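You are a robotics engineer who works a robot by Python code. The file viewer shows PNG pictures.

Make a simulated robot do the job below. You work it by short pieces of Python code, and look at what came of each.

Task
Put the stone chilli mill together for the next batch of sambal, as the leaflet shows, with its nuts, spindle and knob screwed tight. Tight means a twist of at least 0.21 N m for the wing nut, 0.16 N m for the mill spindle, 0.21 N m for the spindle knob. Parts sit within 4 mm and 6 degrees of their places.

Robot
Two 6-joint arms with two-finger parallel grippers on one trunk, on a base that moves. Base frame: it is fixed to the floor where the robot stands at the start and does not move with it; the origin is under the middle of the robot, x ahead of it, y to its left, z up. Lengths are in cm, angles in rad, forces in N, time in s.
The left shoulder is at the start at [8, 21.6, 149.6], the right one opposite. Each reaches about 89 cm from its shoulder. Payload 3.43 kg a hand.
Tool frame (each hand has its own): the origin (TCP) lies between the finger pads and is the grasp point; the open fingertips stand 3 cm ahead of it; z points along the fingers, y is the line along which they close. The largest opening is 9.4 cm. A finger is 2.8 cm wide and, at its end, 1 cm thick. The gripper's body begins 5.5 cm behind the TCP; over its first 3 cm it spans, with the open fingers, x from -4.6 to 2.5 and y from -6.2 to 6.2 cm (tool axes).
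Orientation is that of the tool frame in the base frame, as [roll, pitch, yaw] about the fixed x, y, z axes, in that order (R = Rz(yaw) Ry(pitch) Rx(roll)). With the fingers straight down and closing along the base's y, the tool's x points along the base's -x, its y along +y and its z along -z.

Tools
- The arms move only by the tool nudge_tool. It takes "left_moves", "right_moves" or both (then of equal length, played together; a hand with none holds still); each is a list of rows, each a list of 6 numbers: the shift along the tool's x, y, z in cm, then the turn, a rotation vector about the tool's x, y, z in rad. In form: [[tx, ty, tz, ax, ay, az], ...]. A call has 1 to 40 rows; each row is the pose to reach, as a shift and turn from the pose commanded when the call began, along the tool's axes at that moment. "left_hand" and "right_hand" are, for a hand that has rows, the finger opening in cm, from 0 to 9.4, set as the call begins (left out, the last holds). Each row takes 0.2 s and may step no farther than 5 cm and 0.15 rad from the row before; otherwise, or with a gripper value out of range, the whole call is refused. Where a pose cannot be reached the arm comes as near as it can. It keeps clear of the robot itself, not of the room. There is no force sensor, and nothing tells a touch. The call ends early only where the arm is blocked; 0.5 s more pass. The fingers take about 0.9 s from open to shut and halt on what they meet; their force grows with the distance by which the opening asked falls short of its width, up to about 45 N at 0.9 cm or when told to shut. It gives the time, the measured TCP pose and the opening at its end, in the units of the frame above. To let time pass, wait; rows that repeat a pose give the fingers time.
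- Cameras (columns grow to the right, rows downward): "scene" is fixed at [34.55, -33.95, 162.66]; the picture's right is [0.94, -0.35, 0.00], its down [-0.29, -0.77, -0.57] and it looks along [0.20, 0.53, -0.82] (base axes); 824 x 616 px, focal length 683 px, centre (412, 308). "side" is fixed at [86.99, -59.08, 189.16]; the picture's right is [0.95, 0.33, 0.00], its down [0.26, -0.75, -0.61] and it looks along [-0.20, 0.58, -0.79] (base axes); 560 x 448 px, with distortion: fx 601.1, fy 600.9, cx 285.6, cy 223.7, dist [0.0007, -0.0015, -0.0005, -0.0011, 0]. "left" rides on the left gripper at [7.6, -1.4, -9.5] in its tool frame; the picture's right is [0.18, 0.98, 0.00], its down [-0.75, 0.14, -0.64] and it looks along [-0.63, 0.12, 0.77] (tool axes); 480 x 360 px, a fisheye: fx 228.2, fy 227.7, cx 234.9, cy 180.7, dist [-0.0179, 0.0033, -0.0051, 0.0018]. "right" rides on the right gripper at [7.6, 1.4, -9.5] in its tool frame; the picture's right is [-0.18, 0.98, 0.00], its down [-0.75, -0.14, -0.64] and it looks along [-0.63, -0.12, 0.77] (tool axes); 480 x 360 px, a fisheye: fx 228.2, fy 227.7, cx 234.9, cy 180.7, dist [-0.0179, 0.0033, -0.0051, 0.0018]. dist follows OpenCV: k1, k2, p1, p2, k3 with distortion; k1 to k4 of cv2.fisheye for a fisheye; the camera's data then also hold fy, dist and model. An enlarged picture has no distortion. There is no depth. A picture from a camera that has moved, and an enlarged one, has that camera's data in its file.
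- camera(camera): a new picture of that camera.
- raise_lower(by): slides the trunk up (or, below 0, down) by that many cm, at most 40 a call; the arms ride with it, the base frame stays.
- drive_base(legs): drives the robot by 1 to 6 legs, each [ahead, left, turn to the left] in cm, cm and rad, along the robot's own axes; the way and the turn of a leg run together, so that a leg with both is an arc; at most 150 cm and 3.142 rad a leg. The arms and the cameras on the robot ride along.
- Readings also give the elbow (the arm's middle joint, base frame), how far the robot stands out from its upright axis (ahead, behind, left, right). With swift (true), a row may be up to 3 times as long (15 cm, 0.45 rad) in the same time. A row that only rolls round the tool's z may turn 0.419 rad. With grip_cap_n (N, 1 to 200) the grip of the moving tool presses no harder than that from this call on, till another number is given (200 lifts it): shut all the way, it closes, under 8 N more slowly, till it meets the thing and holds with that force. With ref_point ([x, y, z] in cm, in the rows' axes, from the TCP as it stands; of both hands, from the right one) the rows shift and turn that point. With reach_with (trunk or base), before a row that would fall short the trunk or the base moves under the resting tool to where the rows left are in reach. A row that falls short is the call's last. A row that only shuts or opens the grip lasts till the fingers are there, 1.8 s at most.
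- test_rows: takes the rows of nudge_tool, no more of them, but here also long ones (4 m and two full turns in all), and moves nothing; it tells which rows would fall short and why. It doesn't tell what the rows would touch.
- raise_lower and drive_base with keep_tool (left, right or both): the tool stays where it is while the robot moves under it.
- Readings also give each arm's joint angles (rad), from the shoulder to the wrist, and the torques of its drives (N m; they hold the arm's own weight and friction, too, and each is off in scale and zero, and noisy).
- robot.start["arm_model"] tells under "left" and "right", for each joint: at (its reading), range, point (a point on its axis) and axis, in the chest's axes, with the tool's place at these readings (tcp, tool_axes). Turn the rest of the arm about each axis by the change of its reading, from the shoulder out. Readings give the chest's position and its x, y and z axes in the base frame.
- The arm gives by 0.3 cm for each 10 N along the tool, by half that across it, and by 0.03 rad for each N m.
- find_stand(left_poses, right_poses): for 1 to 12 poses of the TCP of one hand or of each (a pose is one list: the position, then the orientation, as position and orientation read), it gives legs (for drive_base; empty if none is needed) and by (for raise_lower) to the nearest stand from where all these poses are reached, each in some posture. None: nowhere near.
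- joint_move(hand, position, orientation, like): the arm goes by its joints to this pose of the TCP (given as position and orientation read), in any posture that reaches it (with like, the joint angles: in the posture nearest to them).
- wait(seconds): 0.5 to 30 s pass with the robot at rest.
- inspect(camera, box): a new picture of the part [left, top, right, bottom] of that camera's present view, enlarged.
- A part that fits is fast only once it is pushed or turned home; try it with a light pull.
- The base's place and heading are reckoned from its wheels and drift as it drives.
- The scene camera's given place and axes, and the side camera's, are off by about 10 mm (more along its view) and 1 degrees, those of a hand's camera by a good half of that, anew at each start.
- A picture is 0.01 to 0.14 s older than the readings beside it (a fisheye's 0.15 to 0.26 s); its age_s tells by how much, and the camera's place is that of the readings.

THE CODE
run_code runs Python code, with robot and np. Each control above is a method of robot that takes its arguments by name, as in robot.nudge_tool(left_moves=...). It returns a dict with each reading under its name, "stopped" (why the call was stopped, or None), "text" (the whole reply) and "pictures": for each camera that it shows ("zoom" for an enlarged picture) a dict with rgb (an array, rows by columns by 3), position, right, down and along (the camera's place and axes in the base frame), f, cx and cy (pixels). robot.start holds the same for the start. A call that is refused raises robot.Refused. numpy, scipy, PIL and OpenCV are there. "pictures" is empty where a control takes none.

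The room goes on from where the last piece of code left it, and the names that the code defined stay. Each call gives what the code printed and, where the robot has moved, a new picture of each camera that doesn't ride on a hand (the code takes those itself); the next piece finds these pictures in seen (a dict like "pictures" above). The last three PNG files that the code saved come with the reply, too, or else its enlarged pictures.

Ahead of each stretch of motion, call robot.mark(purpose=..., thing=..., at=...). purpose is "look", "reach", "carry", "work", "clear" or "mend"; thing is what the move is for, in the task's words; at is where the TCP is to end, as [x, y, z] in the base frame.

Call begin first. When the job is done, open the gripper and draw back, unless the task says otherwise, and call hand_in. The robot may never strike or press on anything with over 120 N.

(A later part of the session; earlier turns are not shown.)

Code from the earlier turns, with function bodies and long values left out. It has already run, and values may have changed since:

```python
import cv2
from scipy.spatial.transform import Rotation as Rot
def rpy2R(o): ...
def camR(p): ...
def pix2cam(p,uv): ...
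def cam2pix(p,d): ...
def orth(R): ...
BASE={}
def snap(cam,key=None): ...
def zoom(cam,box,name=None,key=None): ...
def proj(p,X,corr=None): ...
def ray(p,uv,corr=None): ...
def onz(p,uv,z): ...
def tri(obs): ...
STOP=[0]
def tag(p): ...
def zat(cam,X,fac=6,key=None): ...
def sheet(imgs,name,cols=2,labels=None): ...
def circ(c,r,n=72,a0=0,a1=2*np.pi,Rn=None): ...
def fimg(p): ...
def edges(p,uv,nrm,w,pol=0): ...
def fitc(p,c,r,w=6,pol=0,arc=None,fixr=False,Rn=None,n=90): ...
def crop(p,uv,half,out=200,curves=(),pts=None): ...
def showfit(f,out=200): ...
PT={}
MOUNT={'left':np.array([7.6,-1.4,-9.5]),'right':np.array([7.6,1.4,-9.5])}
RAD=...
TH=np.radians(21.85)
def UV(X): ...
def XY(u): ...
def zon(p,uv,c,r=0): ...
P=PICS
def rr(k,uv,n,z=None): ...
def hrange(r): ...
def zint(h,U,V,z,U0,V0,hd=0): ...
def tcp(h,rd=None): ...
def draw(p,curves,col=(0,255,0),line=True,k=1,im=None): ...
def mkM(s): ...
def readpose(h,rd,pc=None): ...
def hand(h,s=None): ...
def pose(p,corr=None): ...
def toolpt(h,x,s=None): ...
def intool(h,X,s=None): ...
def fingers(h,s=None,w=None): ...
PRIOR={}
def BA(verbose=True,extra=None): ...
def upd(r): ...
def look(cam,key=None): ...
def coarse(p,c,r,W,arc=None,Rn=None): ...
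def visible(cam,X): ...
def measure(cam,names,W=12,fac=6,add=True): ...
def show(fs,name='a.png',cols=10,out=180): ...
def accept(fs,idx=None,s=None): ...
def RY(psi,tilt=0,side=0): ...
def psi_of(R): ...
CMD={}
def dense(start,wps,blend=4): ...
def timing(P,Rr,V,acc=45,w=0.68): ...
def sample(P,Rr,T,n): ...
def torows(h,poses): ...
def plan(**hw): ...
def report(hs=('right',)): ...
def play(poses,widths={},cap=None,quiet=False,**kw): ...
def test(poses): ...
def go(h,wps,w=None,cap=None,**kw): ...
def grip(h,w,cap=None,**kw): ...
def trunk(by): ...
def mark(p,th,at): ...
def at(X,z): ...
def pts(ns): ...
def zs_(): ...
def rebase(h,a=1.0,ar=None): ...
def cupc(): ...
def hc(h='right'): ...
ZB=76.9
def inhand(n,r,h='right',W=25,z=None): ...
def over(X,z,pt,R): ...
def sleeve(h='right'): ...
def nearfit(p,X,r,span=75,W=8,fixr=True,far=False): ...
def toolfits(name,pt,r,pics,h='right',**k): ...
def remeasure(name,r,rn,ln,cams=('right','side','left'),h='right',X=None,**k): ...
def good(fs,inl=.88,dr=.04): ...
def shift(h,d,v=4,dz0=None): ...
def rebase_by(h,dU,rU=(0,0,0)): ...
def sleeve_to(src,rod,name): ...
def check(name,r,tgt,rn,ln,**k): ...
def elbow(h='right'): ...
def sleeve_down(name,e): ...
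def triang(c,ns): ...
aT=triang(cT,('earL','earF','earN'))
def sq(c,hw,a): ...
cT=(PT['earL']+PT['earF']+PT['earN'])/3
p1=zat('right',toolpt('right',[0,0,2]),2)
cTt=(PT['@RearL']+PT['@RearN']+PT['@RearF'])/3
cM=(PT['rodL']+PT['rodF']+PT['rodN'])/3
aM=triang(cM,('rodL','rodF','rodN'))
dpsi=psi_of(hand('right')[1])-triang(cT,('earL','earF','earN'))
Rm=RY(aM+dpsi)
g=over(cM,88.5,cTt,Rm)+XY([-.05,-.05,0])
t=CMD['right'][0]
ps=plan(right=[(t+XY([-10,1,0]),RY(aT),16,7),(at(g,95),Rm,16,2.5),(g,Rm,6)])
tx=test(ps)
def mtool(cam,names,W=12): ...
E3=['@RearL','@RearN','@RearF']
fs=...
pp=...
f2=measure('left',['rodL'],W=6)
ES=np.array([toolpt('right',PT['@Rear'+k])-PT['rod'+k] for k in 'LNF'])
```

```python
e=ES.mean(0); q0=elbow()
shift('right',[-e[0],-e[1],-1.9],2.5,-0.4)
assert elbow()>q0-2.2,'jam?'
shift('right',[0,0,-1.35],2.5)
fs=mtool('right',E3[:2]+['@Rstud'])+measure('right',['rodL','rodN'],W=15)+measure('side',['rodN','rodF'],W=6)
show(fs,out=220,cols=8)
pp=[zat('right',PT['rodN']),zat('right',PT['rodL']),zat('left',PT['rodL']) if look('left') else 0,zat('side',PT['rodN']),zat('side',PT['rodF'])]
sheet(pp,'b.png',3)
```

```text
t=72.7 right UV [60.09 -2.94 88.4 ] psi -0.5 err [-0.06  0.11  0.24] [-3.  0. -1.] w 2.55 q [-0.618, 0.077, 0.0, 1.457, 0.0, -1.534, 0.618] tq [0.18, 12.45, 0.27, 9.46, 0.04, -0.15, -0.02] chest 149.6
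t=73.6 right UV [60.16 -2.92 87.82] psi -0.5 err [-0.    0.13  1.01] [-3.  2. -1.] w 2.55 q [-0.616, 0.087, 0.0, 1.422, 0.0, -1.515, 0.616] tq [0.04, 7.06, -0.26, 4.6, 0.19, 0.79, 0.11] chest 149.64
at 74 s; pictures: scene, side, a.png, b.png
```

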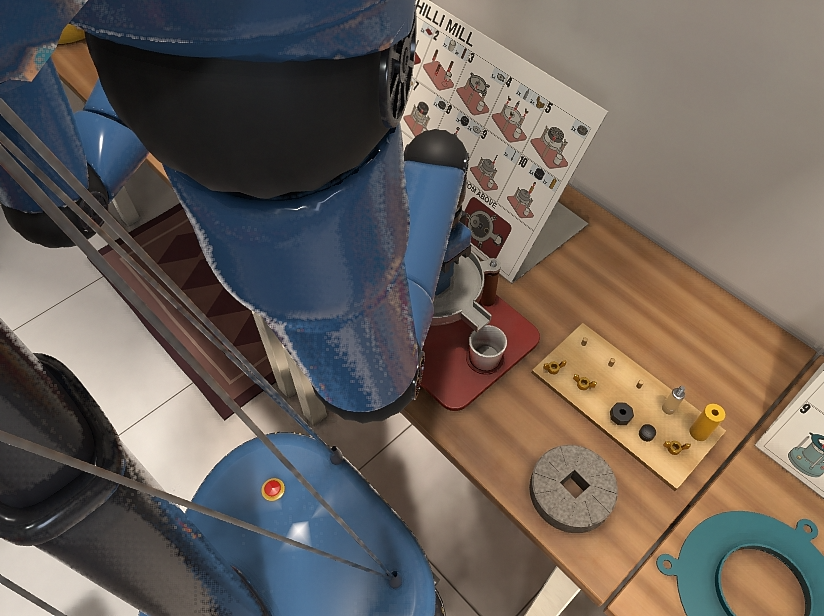

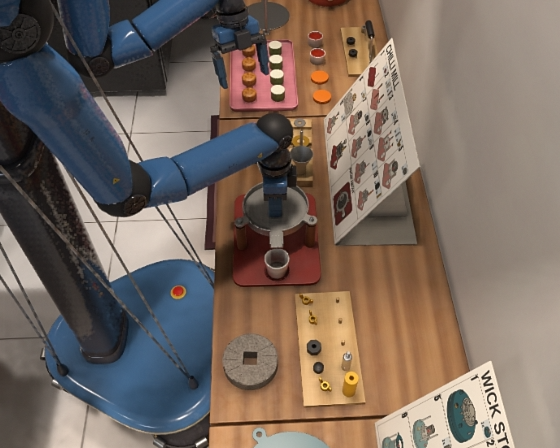

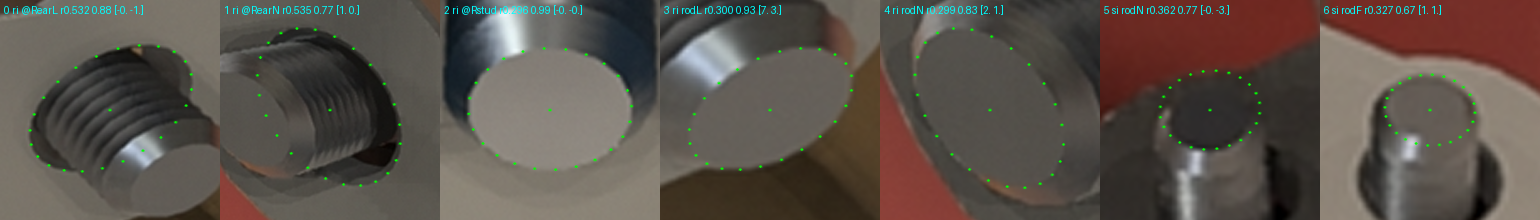

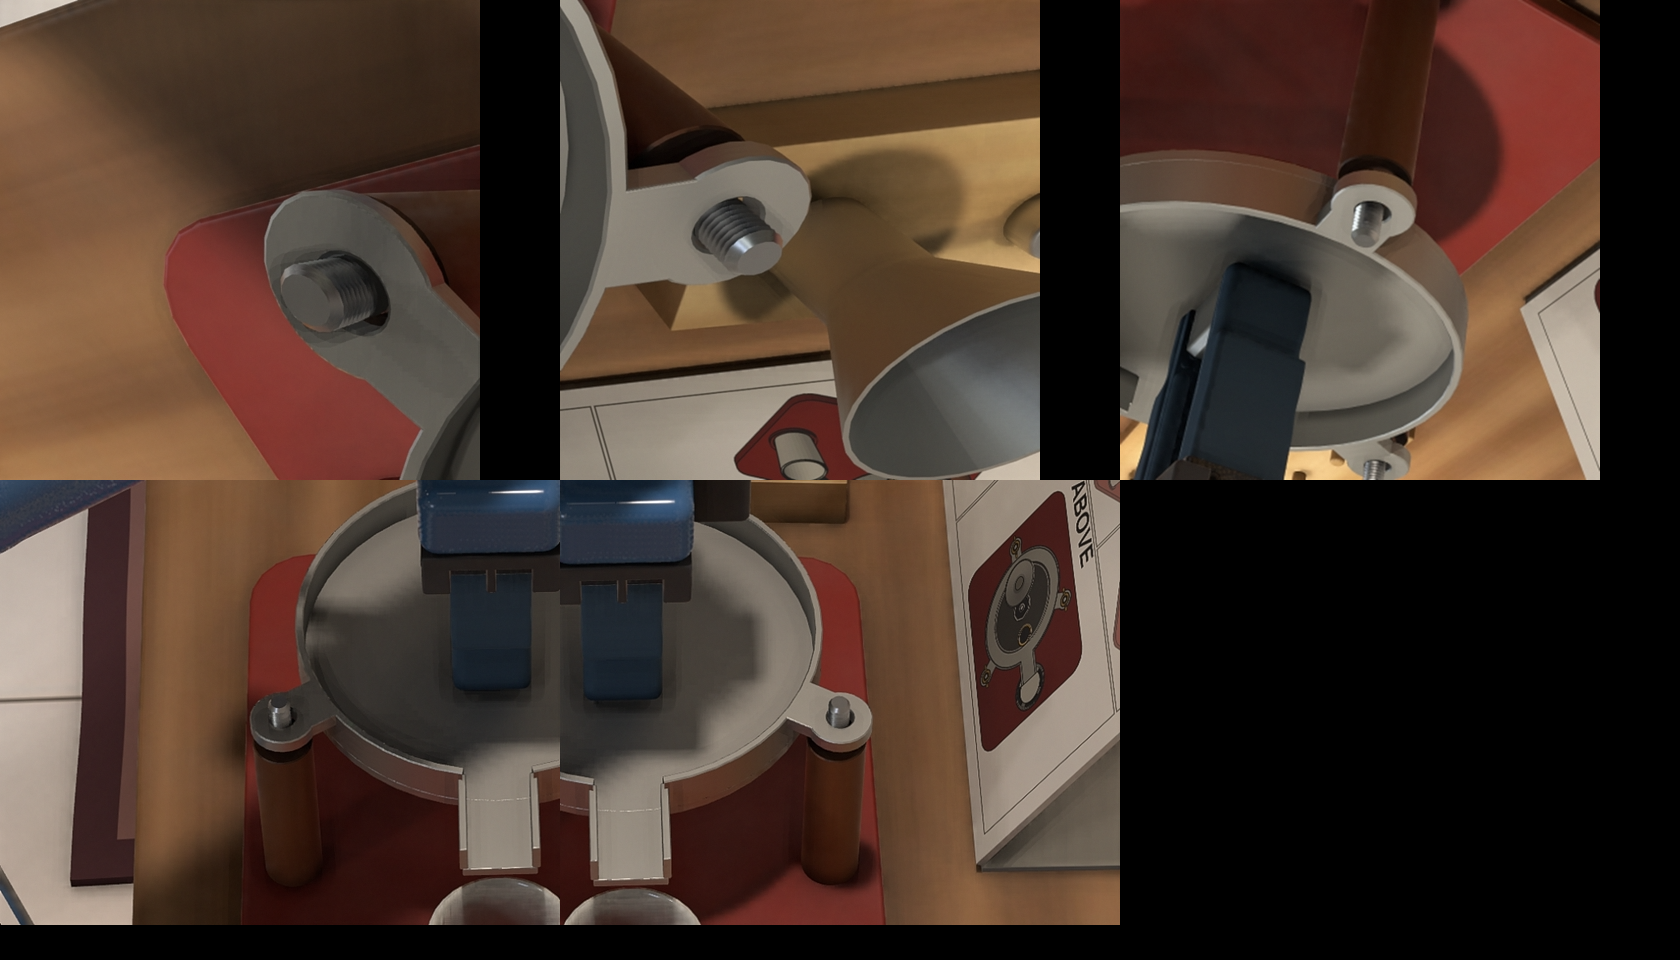

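```python
accept(fs,[0,1,2,3,4]); f2=measure('left',['uc','small','feed','rodL'],W=8); accept(f2,good(f2,.85)); BA(False); hc()
ES=np.array([toolpt('right',PT['@Rear'+k])-PT['rod'+k] for k in 'LNF']); print(UV(ES))
look('scene')
L=[]
for cam,n in[('right','rodN'),('right','rodL'),('left','rodL'),('side','rodN'),('side','rodF'),('scene','rodF')]:
    p=zat(cam,at(PT[n],86)); k='@Rear'+n[-1]; X=toolpt('right',PT[k]); R,t=pose(p); s=p['f']/np.linalg.norm(X-t)*1.9
    L.append(crop(p,proj(p,at(PT[n],85.9))[0],s,560,[proj(p,circ(X,.535,24)),proj(p,circ(at(PT[n],X[2]),.4,24))]))
sheet(L,'a.png',3)
```

```text
hand-cmd right [-0.021  0.173  0.898] [-1.8  2.  -0.4]
[[ 0.041  0.067 -0.958]
 [ 0.065  0.086 -0.98 ]
 [ 0.051  0.091 -0.979]]
at 74 s; pictures: a.png
```

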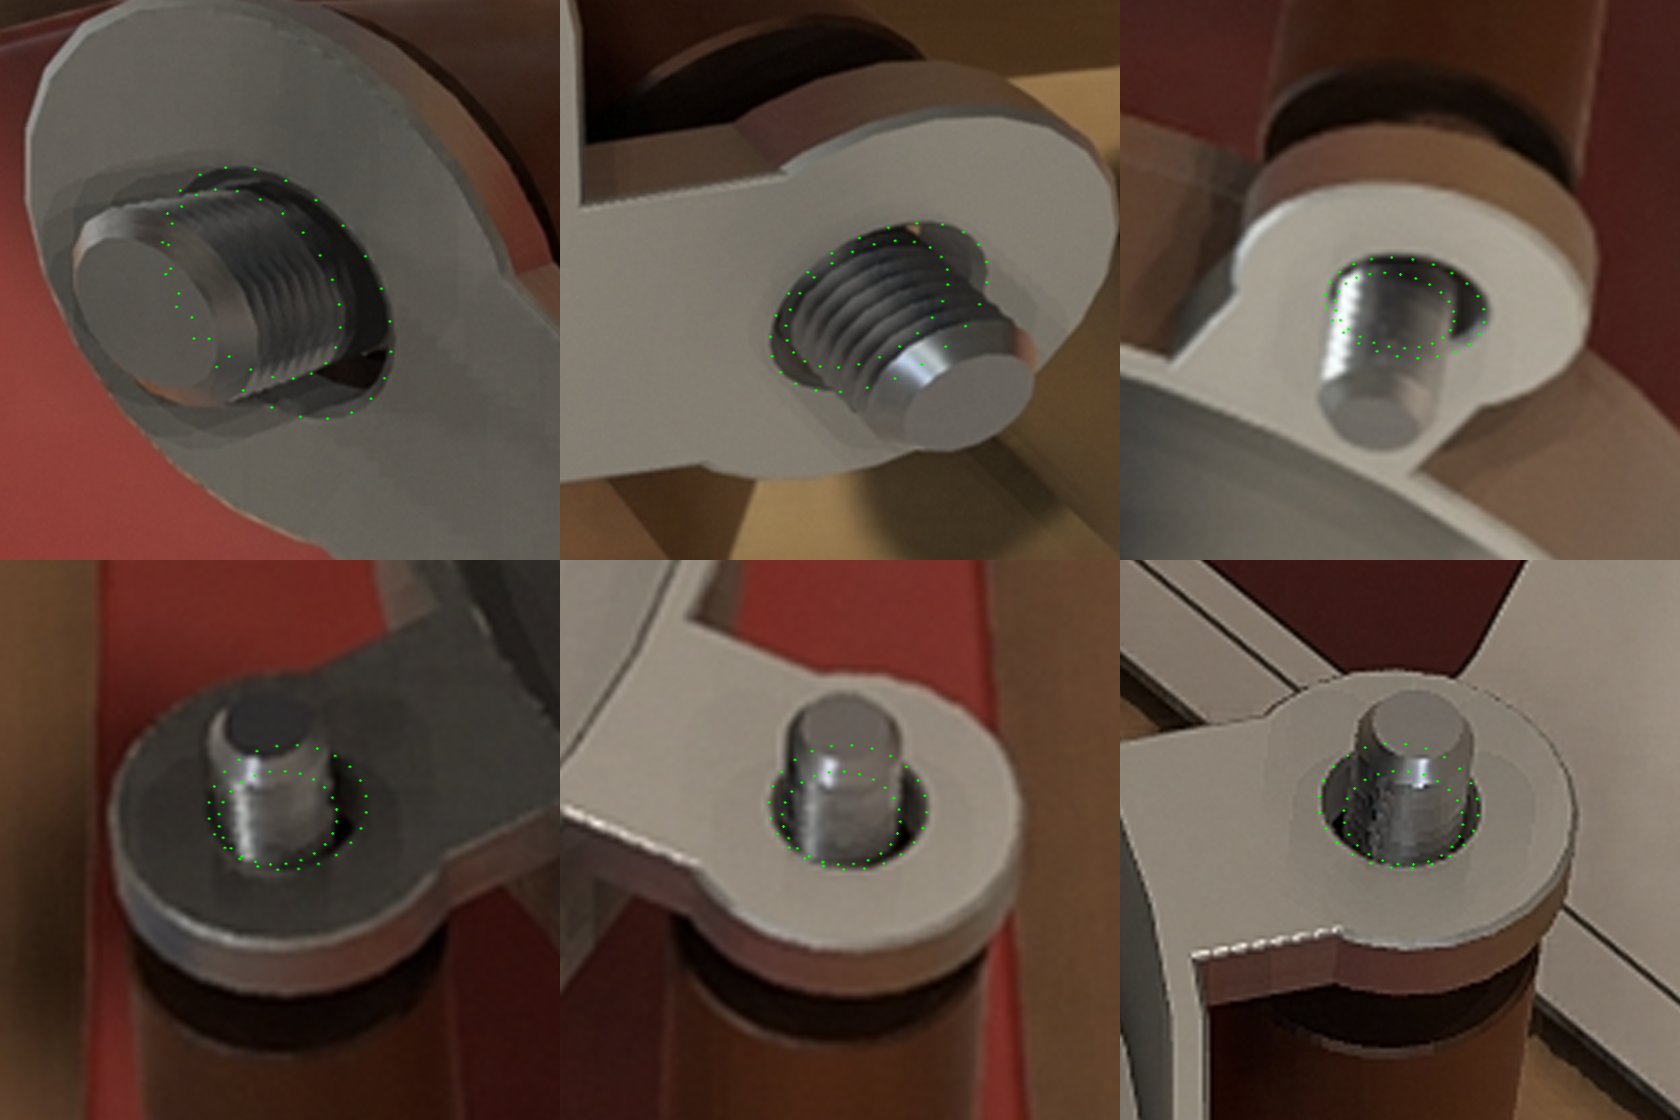

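```python
t,R=CMD['right']; d=XY([-.07,-.1,0])
mark('mend','tray',t+d)
go('right',[(t+[0,0,.85],R,3,.1),(t+d+[0,0,.85],R,1,.05),(t+d,R,2)])
fs=mtool('right',E3[:2])+measure('right',['rodL','rodN'],W=15)+measure('left',['uc','small','feed','rodL'],W=8)
look('side'); look('scene')
def ears():
    L=[]
    for cam,n in[('right','rodN'),('right','rodL'),('left','rodL'),('side','rodN'),('side','rodF'),('scene','rodF')]:
        p=zat(cam,at(PT[n],86)); R,t=pose(p); s=p['f']/np.linalg.norm(PT[n]-t)*2.1
        L.append(crop(p,proj(p,at(PT[n],85.7))[0],s,400))
    sheet(L,'a.png',3)
ears()
accept(fs,good(fs,.75)); BA(False); hc(); print(UV(np.array([toolpt('right',PT['@Rear'+k])-PT['rod'+k] for k in 'LNF'])))
```

```text
t=74.8 right UV [60.15 -2.94 87.82] psi -0.5 err [0.06 0.21 1.01] [-3.  2. -1.] w 2.55 q [-0.616, 0.084, 0.0, 1.428, 0.0, -1.515, 0.616] tq [1.51, 7.33, -0.16, 2.61, -0.52, 0.75, 0.01] chest 149.48
hand-cmd right [0.049 0.258 0.903] [-1.7  1.8 -0.7]
[[ 0.044  0.05  -0.961]
 [ 0.065  0.074 -0.984]
 [ 0.05   0.074 -0.981]]
at 75 s; pictures: scene, side, a.png
```

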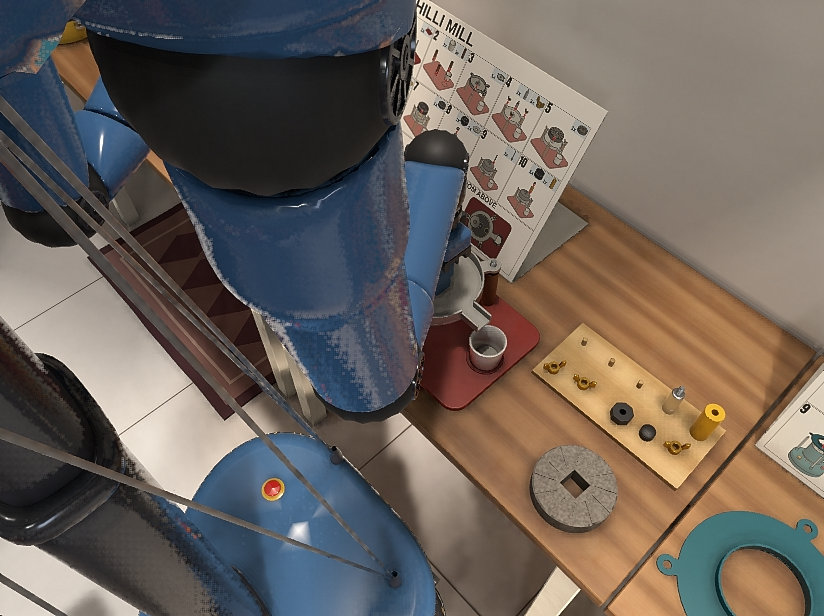

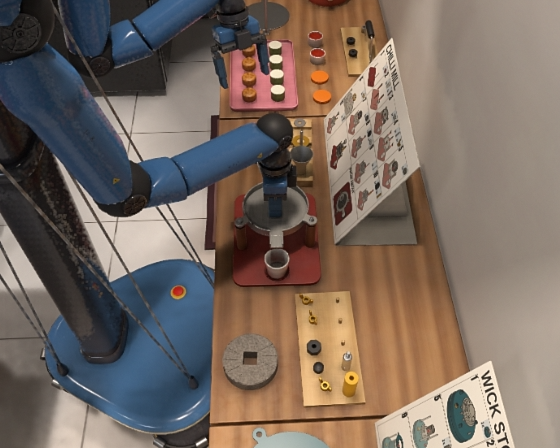

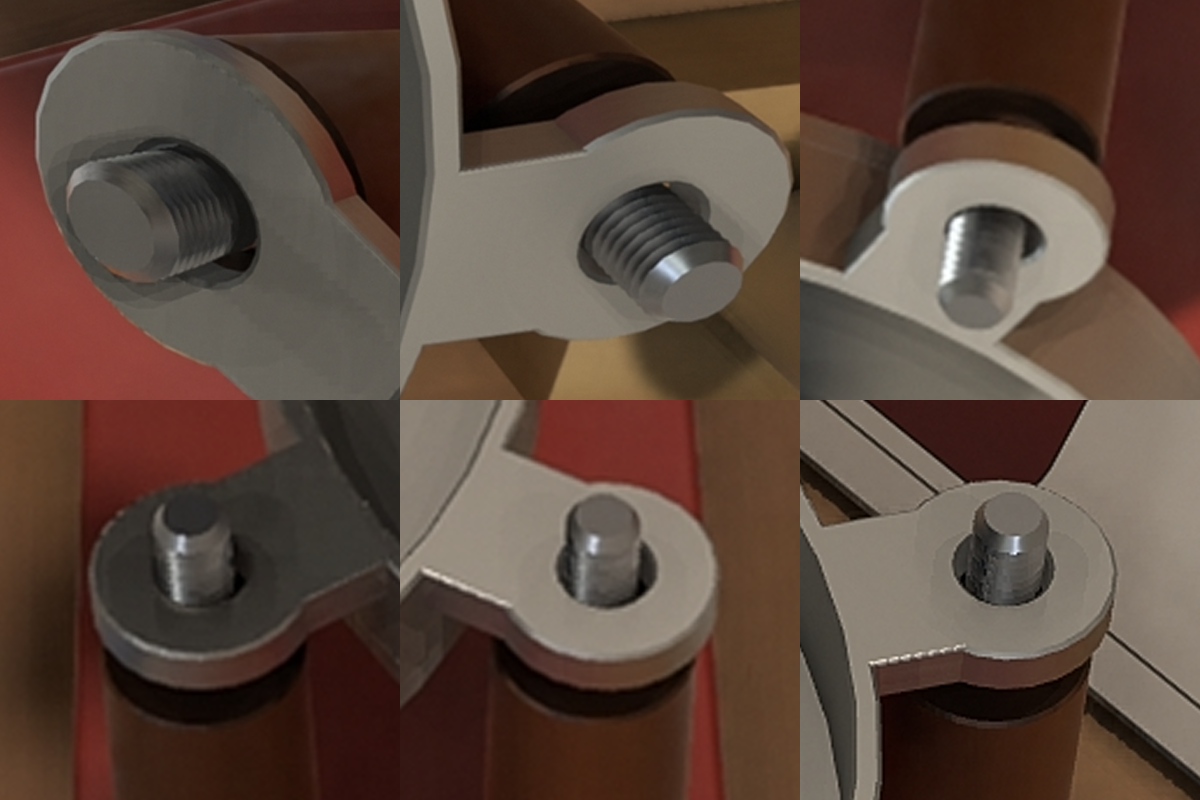

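```python
shift('right',[0,0,1.2],3)
def traym():
    fs=mtool('right',E3[:2])+measure('right',['rodL','rodN'],W=15)+measure('left',['uc','small','feed','rodL'],W=8)
    look('side'); look('scene'); ears()
    accept(fs,good(fs,.75)); BA(False); hc(); ES=np.array([toolpt('right',PT['@Rear'+k])-PT['rod'+k] for k in 'LNF']); print(UV(ES),[(f['n'],round(f['inl'],2)) for f in fs]); return ES
ES=traym()
```

```text
t=75.7 right UV [60.09 -3.04 88.14] psi -0.5 err [0.01 0.1  0.13] [-1.  0. -1.] w 2.55 q [-0.616, 0.075, 0.0, 1.456, 0.0, -1.531, 0.616] tq [0.19, 12.18, -0.32, 8.24, -0.06, -0.13, 0.13] chest 149.61
hand-cmd right [ 0.014  0.143 -0.052] [-0.9  0.6 -0.7]
[[ 0.013 -0.063 -0.724]
 [ 0.045 -0.031 -0.766]
 [ 0.021 -0.038 -0.742]] [('@RearL', np.float64(0.91)), ('@RearN', np.float64(0.72)), ('rodL', np.float64(0.86)), ('rodN', np.float64(0.87)), ('uc', np.float64(1.0)), ('small', np.float64(1.0)), ('feed', np.float64(1.0)), ('rodL', np.float64(0.92))]
at 76 s; pictures: scene, side, a.png
```

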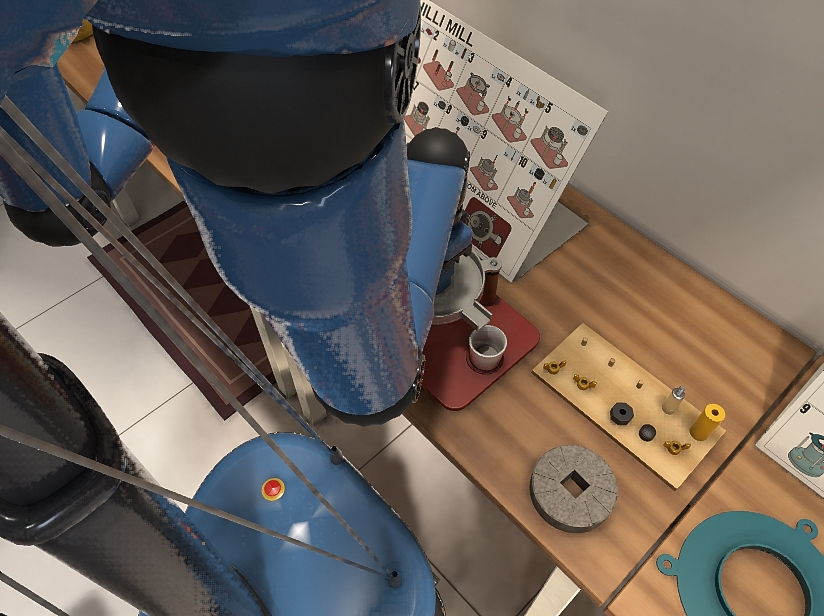

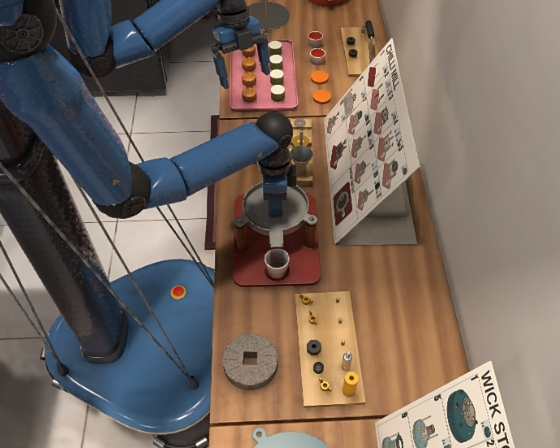

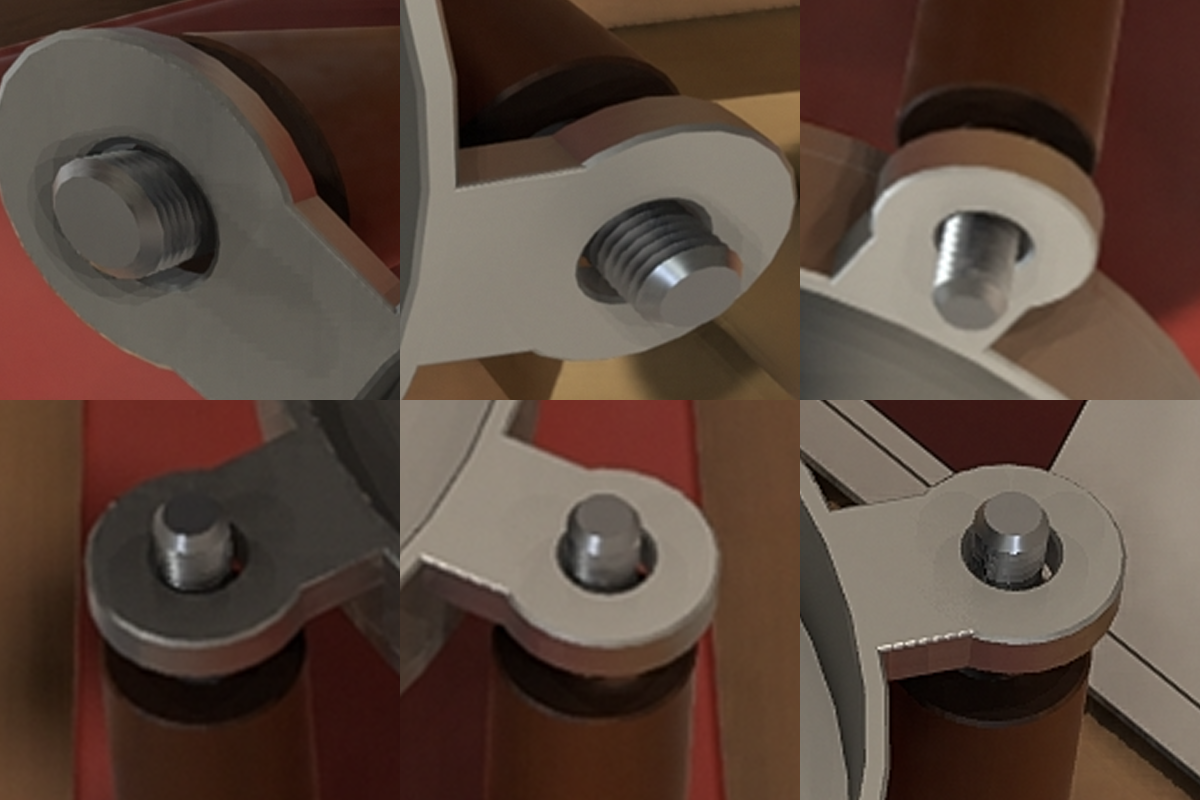

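```python
mark('carry','tray',CMD['right'][0]-[0,0,1])
shift('right',XY([0,0.01,-1.2]),2)
ES=traym()
```

```text
t=76.8 right UV [60.12 -3.08 87.13] psi -0.5 err [0.04 0.06 0.32] [-1.  2. -1.] w 2.55 q [-0.614, 0.082, 0.0, 1.414, 0.0, -1.497, 0.614] tq [-0.15, 10.97, 0.08, 7.69, -0.13, 0.05, 0.13] chest 149.63
hand-cmd right [0.024 0.096 0.298] [-0.7  2.6 -0.3]
[[ 0.014 -0.1   -1.574]
 [ 0.048 -0.075 -1.603]
 [ 0.028 -0.071 -1.611]] [('@RearL', np.float64(0.93)), ('@RearN', np.float64(0.77)), ('rodL', np.float64(0.93)), ('rodN', np.float64(0.94)), ('uc', np.float64(1.0)), ('small', np.float64(1.0)), ('feed', np.float64(1.0)), ('rodL', np.float64(0.88))]
at 77 s; pictures: scene, side, a.png
```

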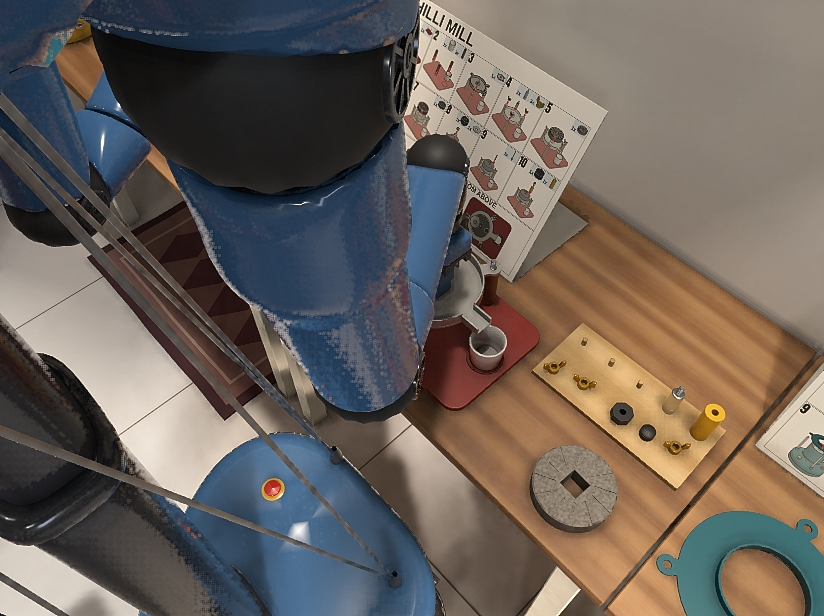

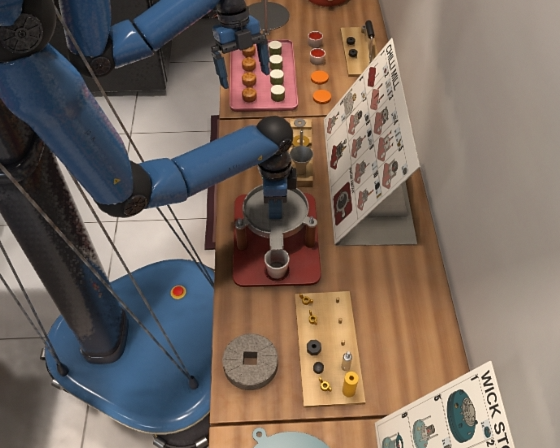

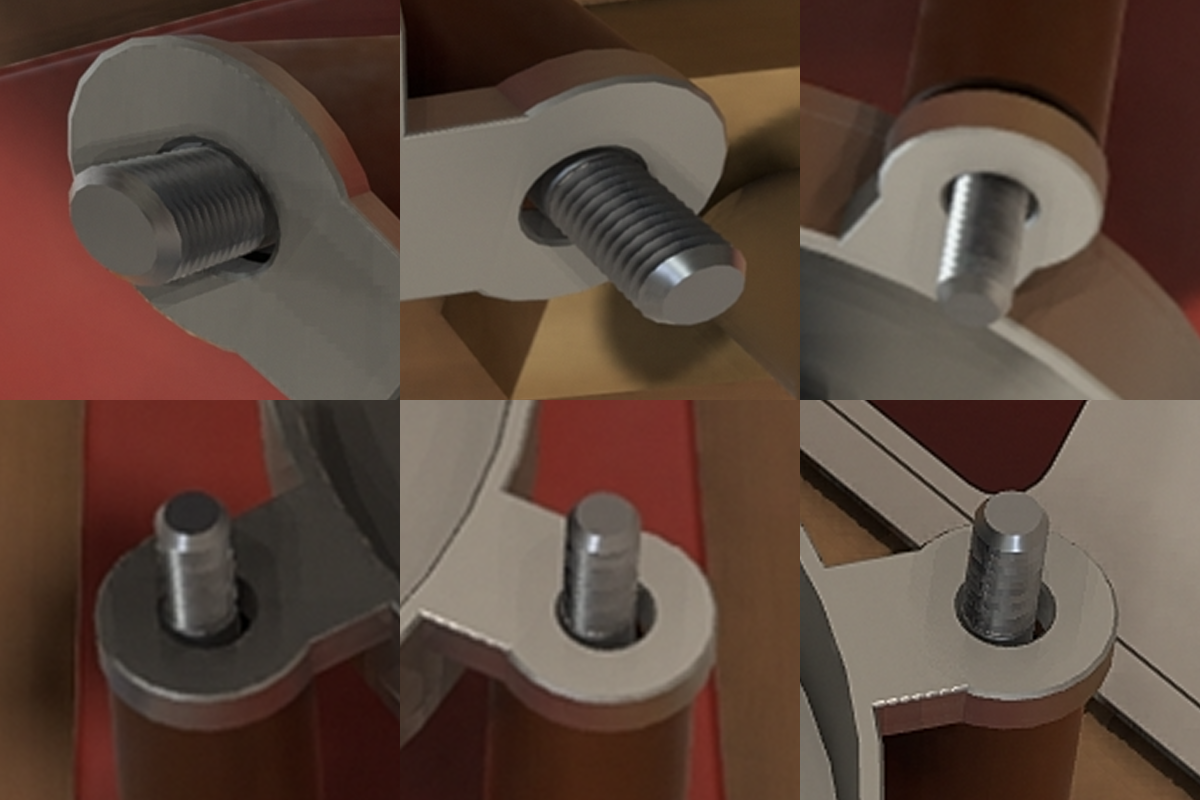

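```python
mark('clear','tray',CMD['right'][0]+[0,0,6]); grip('right',3.9)
WT={'wn1':[((64,431),(57,179)),((174,416),(122,211))],'wn2':[((246,497),(112,275)),((357,543),(146,348))],'wn3':[((611,375),(321,345)),((734,389),(381,405))]}
WA={}
for n,pr in WT.items():
    ks=('scene_sl','side_sl') if n!='wn3' else ('scene_knob','side_knob')
    X=[tri([(P[ks[0]],np.array(a)+.5),(P[ks[1]],np.array(b)+.5)]) for a,b in pr]
    d=UV(X[1][0]-X[0][0]); WA[n]=np.degrees(np.arctan2(d[1],d[0])); print(n,UV(PT[n]),[(UV(x[0]-PT[n]).round(2),x[1].round(2)) for x in X],WA[n])
def wing(c,a,z0):
    Q=Rot.from_euler('z',TH+np.radians(a)).as_matrix(); o=[circ(at(c,z0),.83),circ(at(c,z0+.95),.83)]
    for s in(-1,1): o.append(at(c,z0)+np.array([[s*1.1,-.17,1.95],[s*1.65,-.17,1.95],[s*1.65,.17,1.95],[s*1.1,.17,1.95],[s*1.1,-.17,1.95]])@Q.T)
    return o
look('scene');look('side')
L=[]
for n in WT:
    for cam in('scene','side'):
        p=zat(cam,PT[n]); im=draw(p,wing(PT[n],WA[n],ZB),k=4); u=(proj(p,PT[n])[0]*4).astype(int); h=330 if cam=='scene' else 230
        L.append(cv2.resize(im[max(u[1]-h,0):u[1]+h,max(u[0]-h,0):u[0]+h],(500,500)))
sheet(L[::2]+L[1::2],'a.png',3)
```

```text
t=78.1 right UV [60.04 -3.1  87.01] psi -0.5 err [-0.05  0.04  0.2 ] [-1.  0. -1.] w 3.84 q [-0.614, 0.08, 0.0, 1.412, 0.0, -1.492, 0.614] tq [0.55, 8.07, 0.0, 5.93, -0.1, -0.21, 0.01] chest 149.62
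wn1 [ 66.103 -22.517  77.866] [(array([-1.01,  0.8 ,  0.66]), array([0.08, 0.08])), (array([ 1.2 , -0.73,  0.81]), array([0.04, 0.04]))] -34.90889757262348
wn2 [ 67.237 -27.143  77.865] [(array([-0.47,  1.26,  0.94]), array([0.03, 0.03])), (array([ 0.6 , -1.34,  0.57]), array([0.15, 0.15]))] -67.53603894872779
wn3 [ 68.539 -41.814  77.867] [(array([-0.85,  1.03,  0.92]), array([0.02, 0.02])), (array([ 0.94, -1.03,  0.81]), array([0.02, 0.02]))] -49.04488478626325
at 78 s; pictures: scene, side, a.png
```

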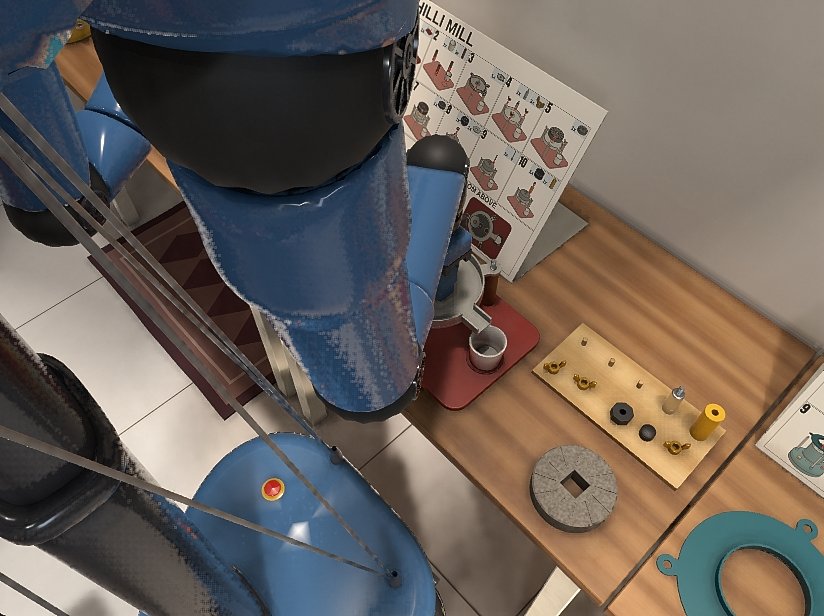

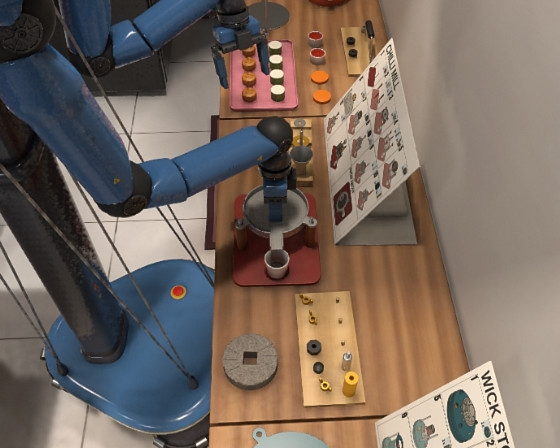

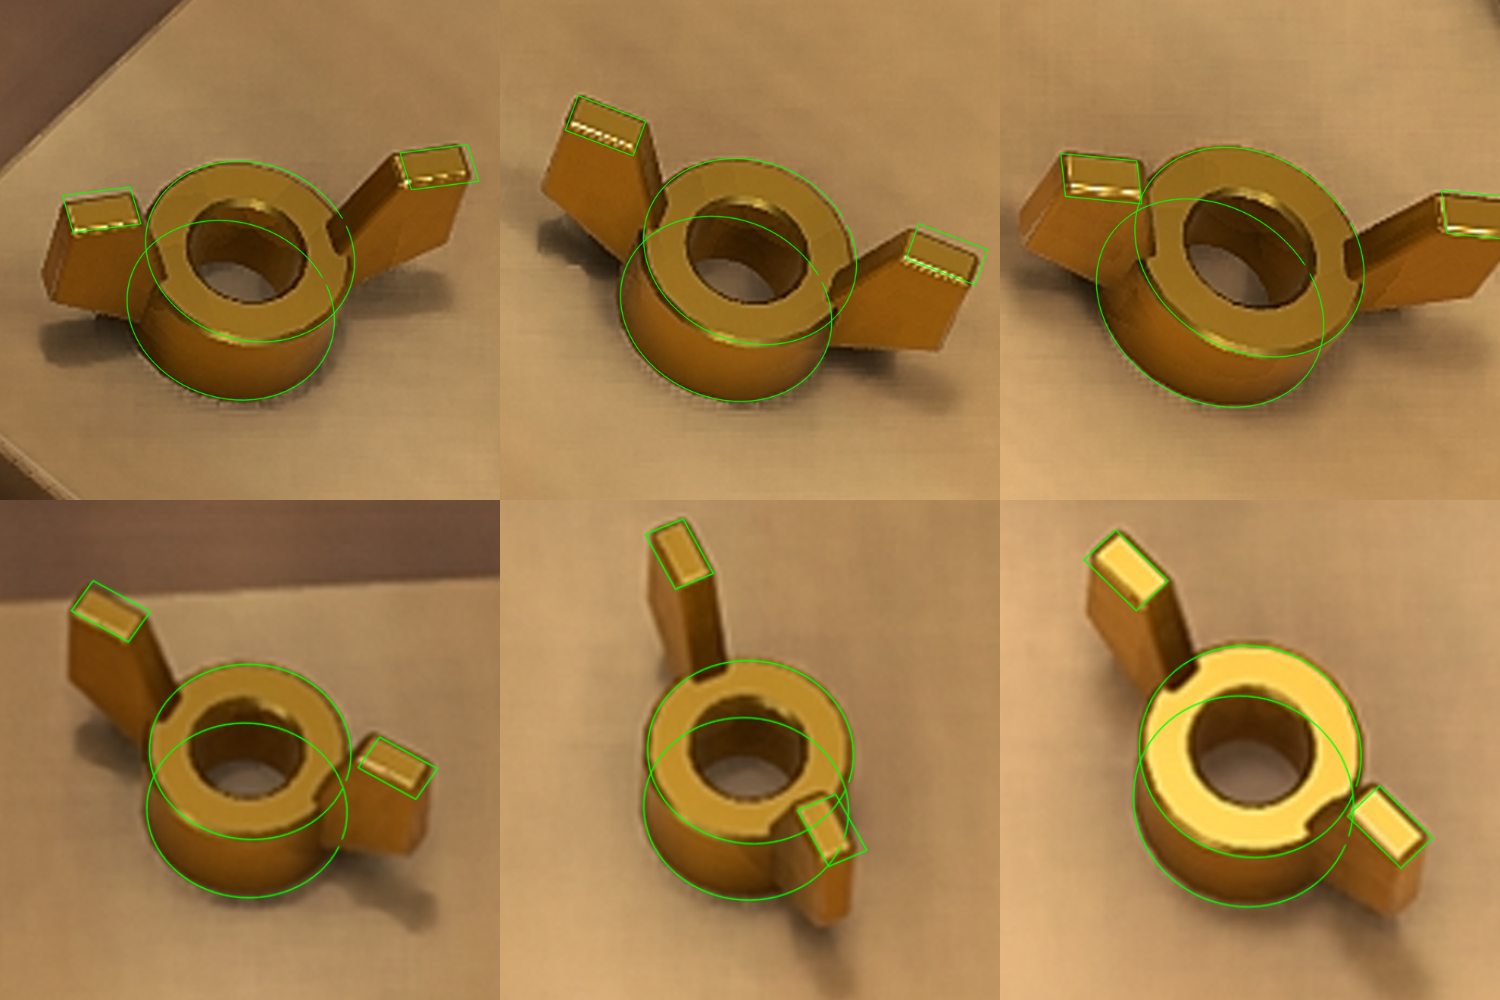

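```python
WA=dict(wn1=-35.5,wn2=-68.,wn3=-49.)
def via(t0,p0,t1,p1,v=20,blend=3):
    """waypoints of a straight move with a turn of any size"""
    n=int(np.ceil(abs(p1-p0)/120+1e-9)) or 1
    return [(np.array(t0)+(np.array(t1)-t0)*(k/n),RY(p0+(p1-p0)*k/n),v,blend) for k in range(1,n+1)]
rebase_by('right',[0.02,0.06,0.03],[-1,.7,-.3])
t=CMD['right'][0]; ps1=WA['wn1']+180; g=at(PT['wn1'],83.0)
mark('reach','wing nut',at(g,80.05))
wp=[(at(t,93),CMD['right'][1],16,2)]+via(at(t,93),-.5,at(g,90),ps1-15)+[(g,RY(ps1),10)]
ps=plan(right=wp); tx=test(ps); print(len(ps['right']),tx); assert 'short' not in tx
play(ps)
PT['stud2']=at(cM,87.1)+XY([.03,-.07,0]); RAD['stud2']=.3
fs=measure('right',['wn1','wn2','knob','cup2','q1'][:4],W=25)+measure('side',['stud2'],W=8)+measure('left',['stud2','uc','small','feed','rodL'],W=10)
show(fs,cols=9); look('scene'); 
L=[]
for cam,n in[('left','rodL'),('left','rodF'),('side','rodN'),('side','rodF'),('scene','rodN'),('scene','rodF')]:
    p=zat(cam,at(PT[n],86)); R,t=pose(p); s=p['f']/np.linalg.norm(PT[n]-t)*2.1; L.append(crop(p,proj(p,at(PT[n],85.7))[0],s,300))
sheet(L,'b.png',6)
```

```text
24 every row is in reach
t=83.5 right UV [ 65.85 -22.48  82.93] psi 144.3 err [-0.25  0.03 -0.07] [ 7.  2. -3.] w 3.87 q [-0.063, 0.087, 0.0, 1.269, 0.007, -1.356, -2.468] tq [-0.1, 9.86, -0.42, 7.05, 0.0, -0.06, 0.12] chest 149.62
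at 83 s; pictures: scene, side, a.png, b.png
```

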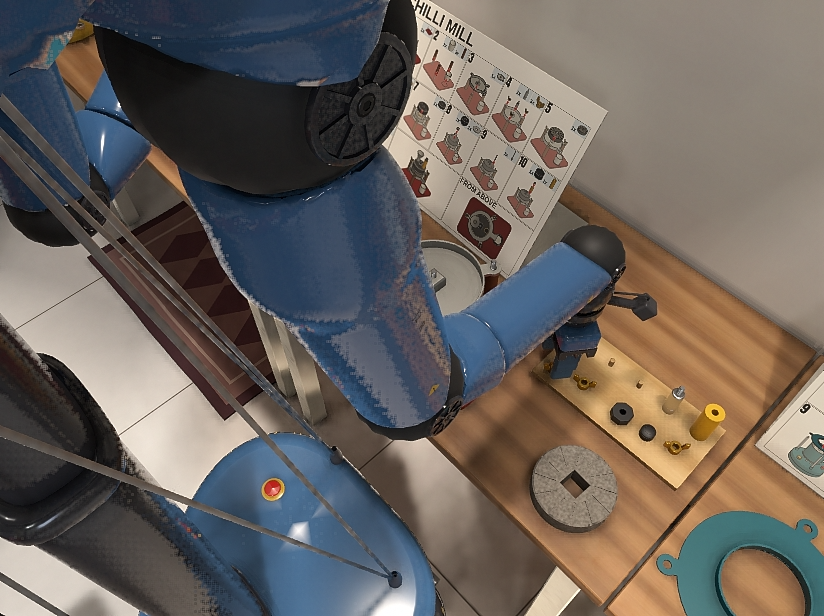

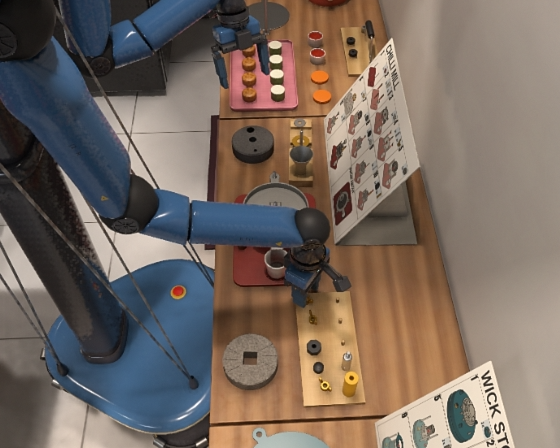

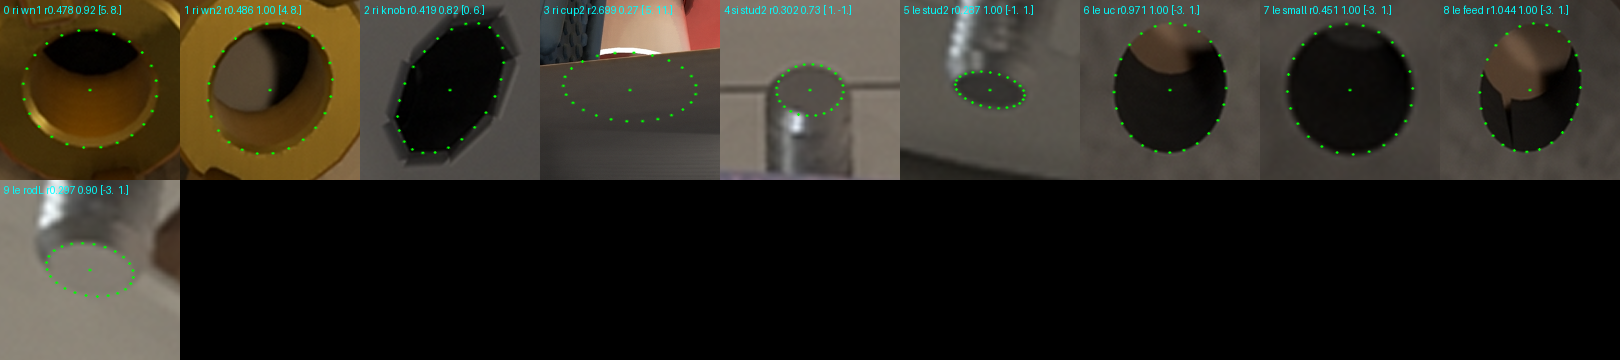

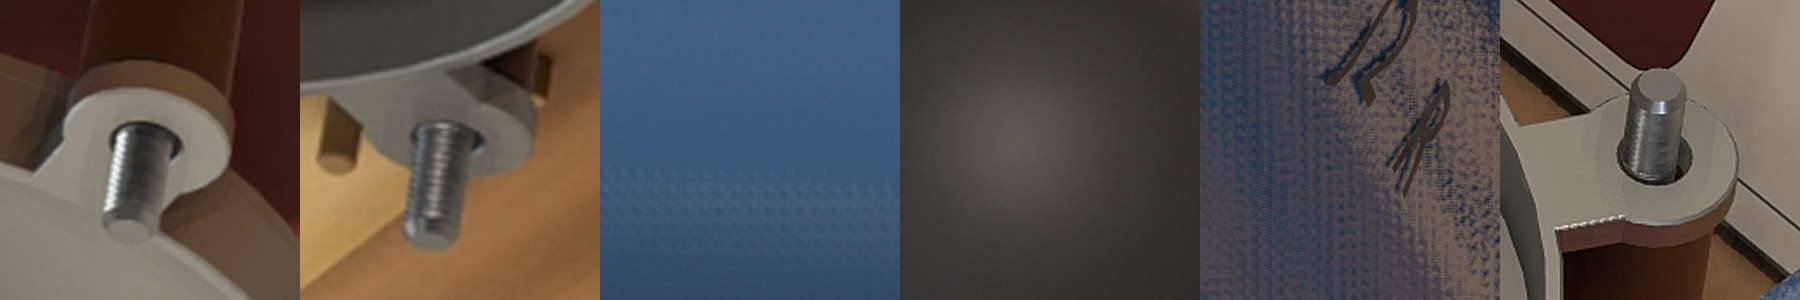

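```python
accept(fs,[0,1,2,4,5,6,7,8,9]); BA(); hc(); print(intool('right',PT['wn1'])); pts(['stud2','rodL','rodF','rodN','wn1']); zs_()
p1=zat('right',toolpt('right',[0,0,3.5]),3.5)
sheet([draw(p1,wing(PT['wn1'],WA['wn1'],PT['wn1'][2]-.95)+fingers('right'),k=2)],'a.png',1)
```

```text
it 5 chi2 181.1 nobs 238
scene [-0.737  0.355 -2.567] [ 0.087 -0.207  0.444] sd [0.13  0.135 0.083] [0.074 0.069 0.046]
side [ 0.075  0.145 -0.462] [ 0.059 -0.195 -0.378] sd [0.162 0.151 0.123] [0.063 0.069 0.052]
left [ 0.443 -0.036  0.396] [ 0.118 -0.395 -0.497] sd [0.037 0.034 0.048] [0.068 0.067 0.074]
right [ 0.018 -0.481  0.123] [ 0.25  -0.286 -0.354] sd [0.025 0.025 0.032] [0.071 0.061 0.055]
drift {0: array([-0.164,  0.08 , -0.001])}
worst [('p211', '@Rb1', 2.0), ('left_ring', 'ring', 2.0), ('p72', 'earL', 1.1), ('left_wash', 'bw', 1.7), ('p204', 'feed', 1.0), ('p236', '@Rb2', 1.1)]
hand-cmd right [-0.182 -0.096 -0.177] [ 6.8  1.1 -3.2]
[ 0.092 -0.147  4.94 ]
stud2 UV [60.239 -3.011 87.117] [0.043 0.048 0.05 ]
rodL UV [60.271  6.01  87.158] [0.025 0.024 0.032]
rodF UV [67.916 -7.563 87.153] [0.027 0.027 0.034]
rodN UV [52.346 -7.422 87.159] [0.03  0.031 0.033]
wn1 UV [ 66.076 -22.514  77.884] [0.03  0.027 0.041]
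plate 77.10946903793713 board 76.90551210101029 table 75.84630299751747
at 83 s; pictures: a.png
```

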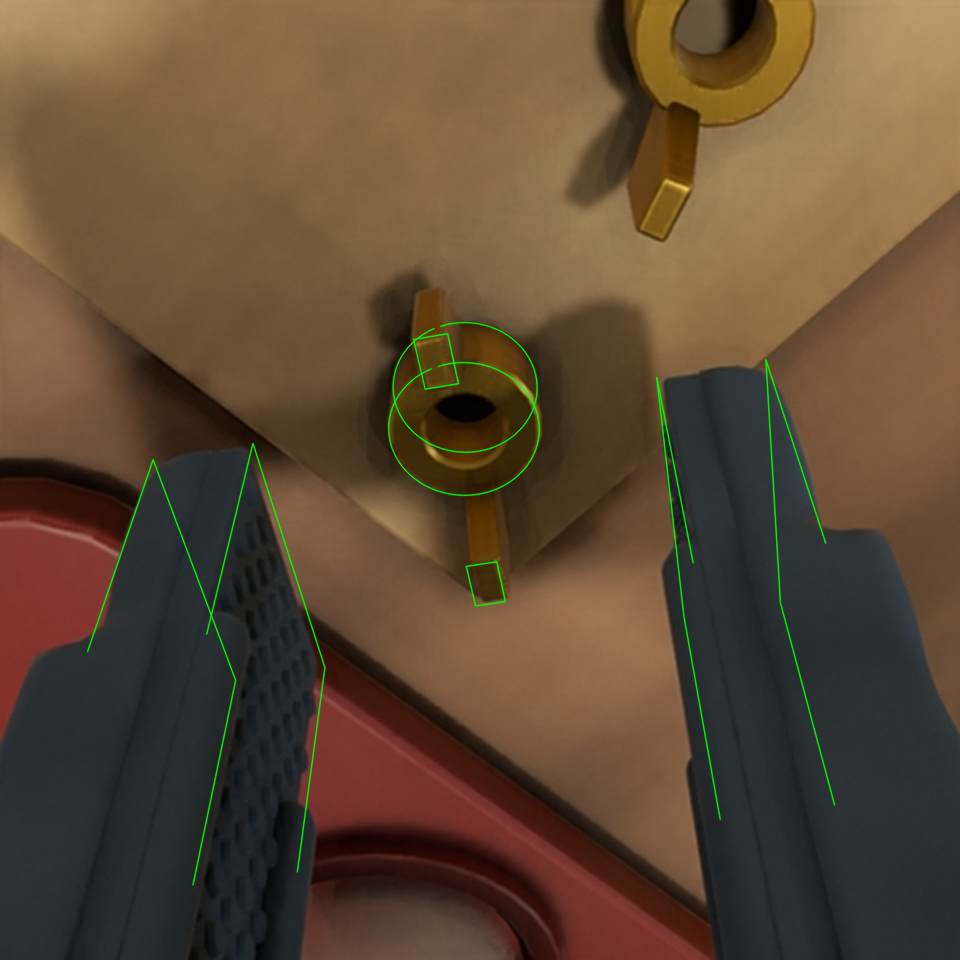

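```python
def to_point(h,X,pt,R=None,v=6,ar=0.6):
    """move so that tool point pt comes to X, from the visually measured hand pose"""
    ta,Ra=hand(h); t,Rc=CMD[h]; R=Rc if R is None else R
    dr=Rot.from_matrix(Ra@Rc.T).as_rotvec()
    Rn=Rot.from_rotvec(-ar*dr).as_matrix()@R; Rexp=Rot.from_rotvec((1-ar)*dr).as_matrix()@R
    return (np.array(X)-Rexp@np.array(pt,float)-(ta-t),Rn,v)
go('right',[to_point('right',PT['wn1'],[0,0,2.2],RY(ps1))]); grip('right',0)
f=inhand('wn1',.48)
p1=zat('right',toolpt('right',[0,0,2.5]),5)
sheet([draw(p1,wing(f['c'],WA['wn1'],f['c'][2]-.95)+fingers('right'),k=2)],'a.png',1)
```

```text
t=84.4 right UV [ 66.1  -22.38  80.08] psi 144.3 err [-0.16  0.05 -0.18] [-2.  0. -5.] w 3.87 q [-0.075, 0.129, 0.0, 1.122, -0.007, -1.253, -2.45] tq [0.82, 10.07, -0.51, 7.07, -0.09, -0.08, 0.05] chest 149.62
t=85.1 right UV [ 66.13 -22.38  80.06] psi 144.9 err [-0.13  0.04 -0.2 ] [-3.  2.  4.] w 1.56 q [-0.075, 0.131, 0.0, 1.121, -0.007, -1.251, -2.459] tq [-0.12, 10.68, -0.23, 6.63, -0.08, -0.11, 0.16] chest 149.62
in tool [ 0.013 -0.013  2.118] r 0.472 inl 0.69
at 85 s; pictures: scene, side, a.png
```

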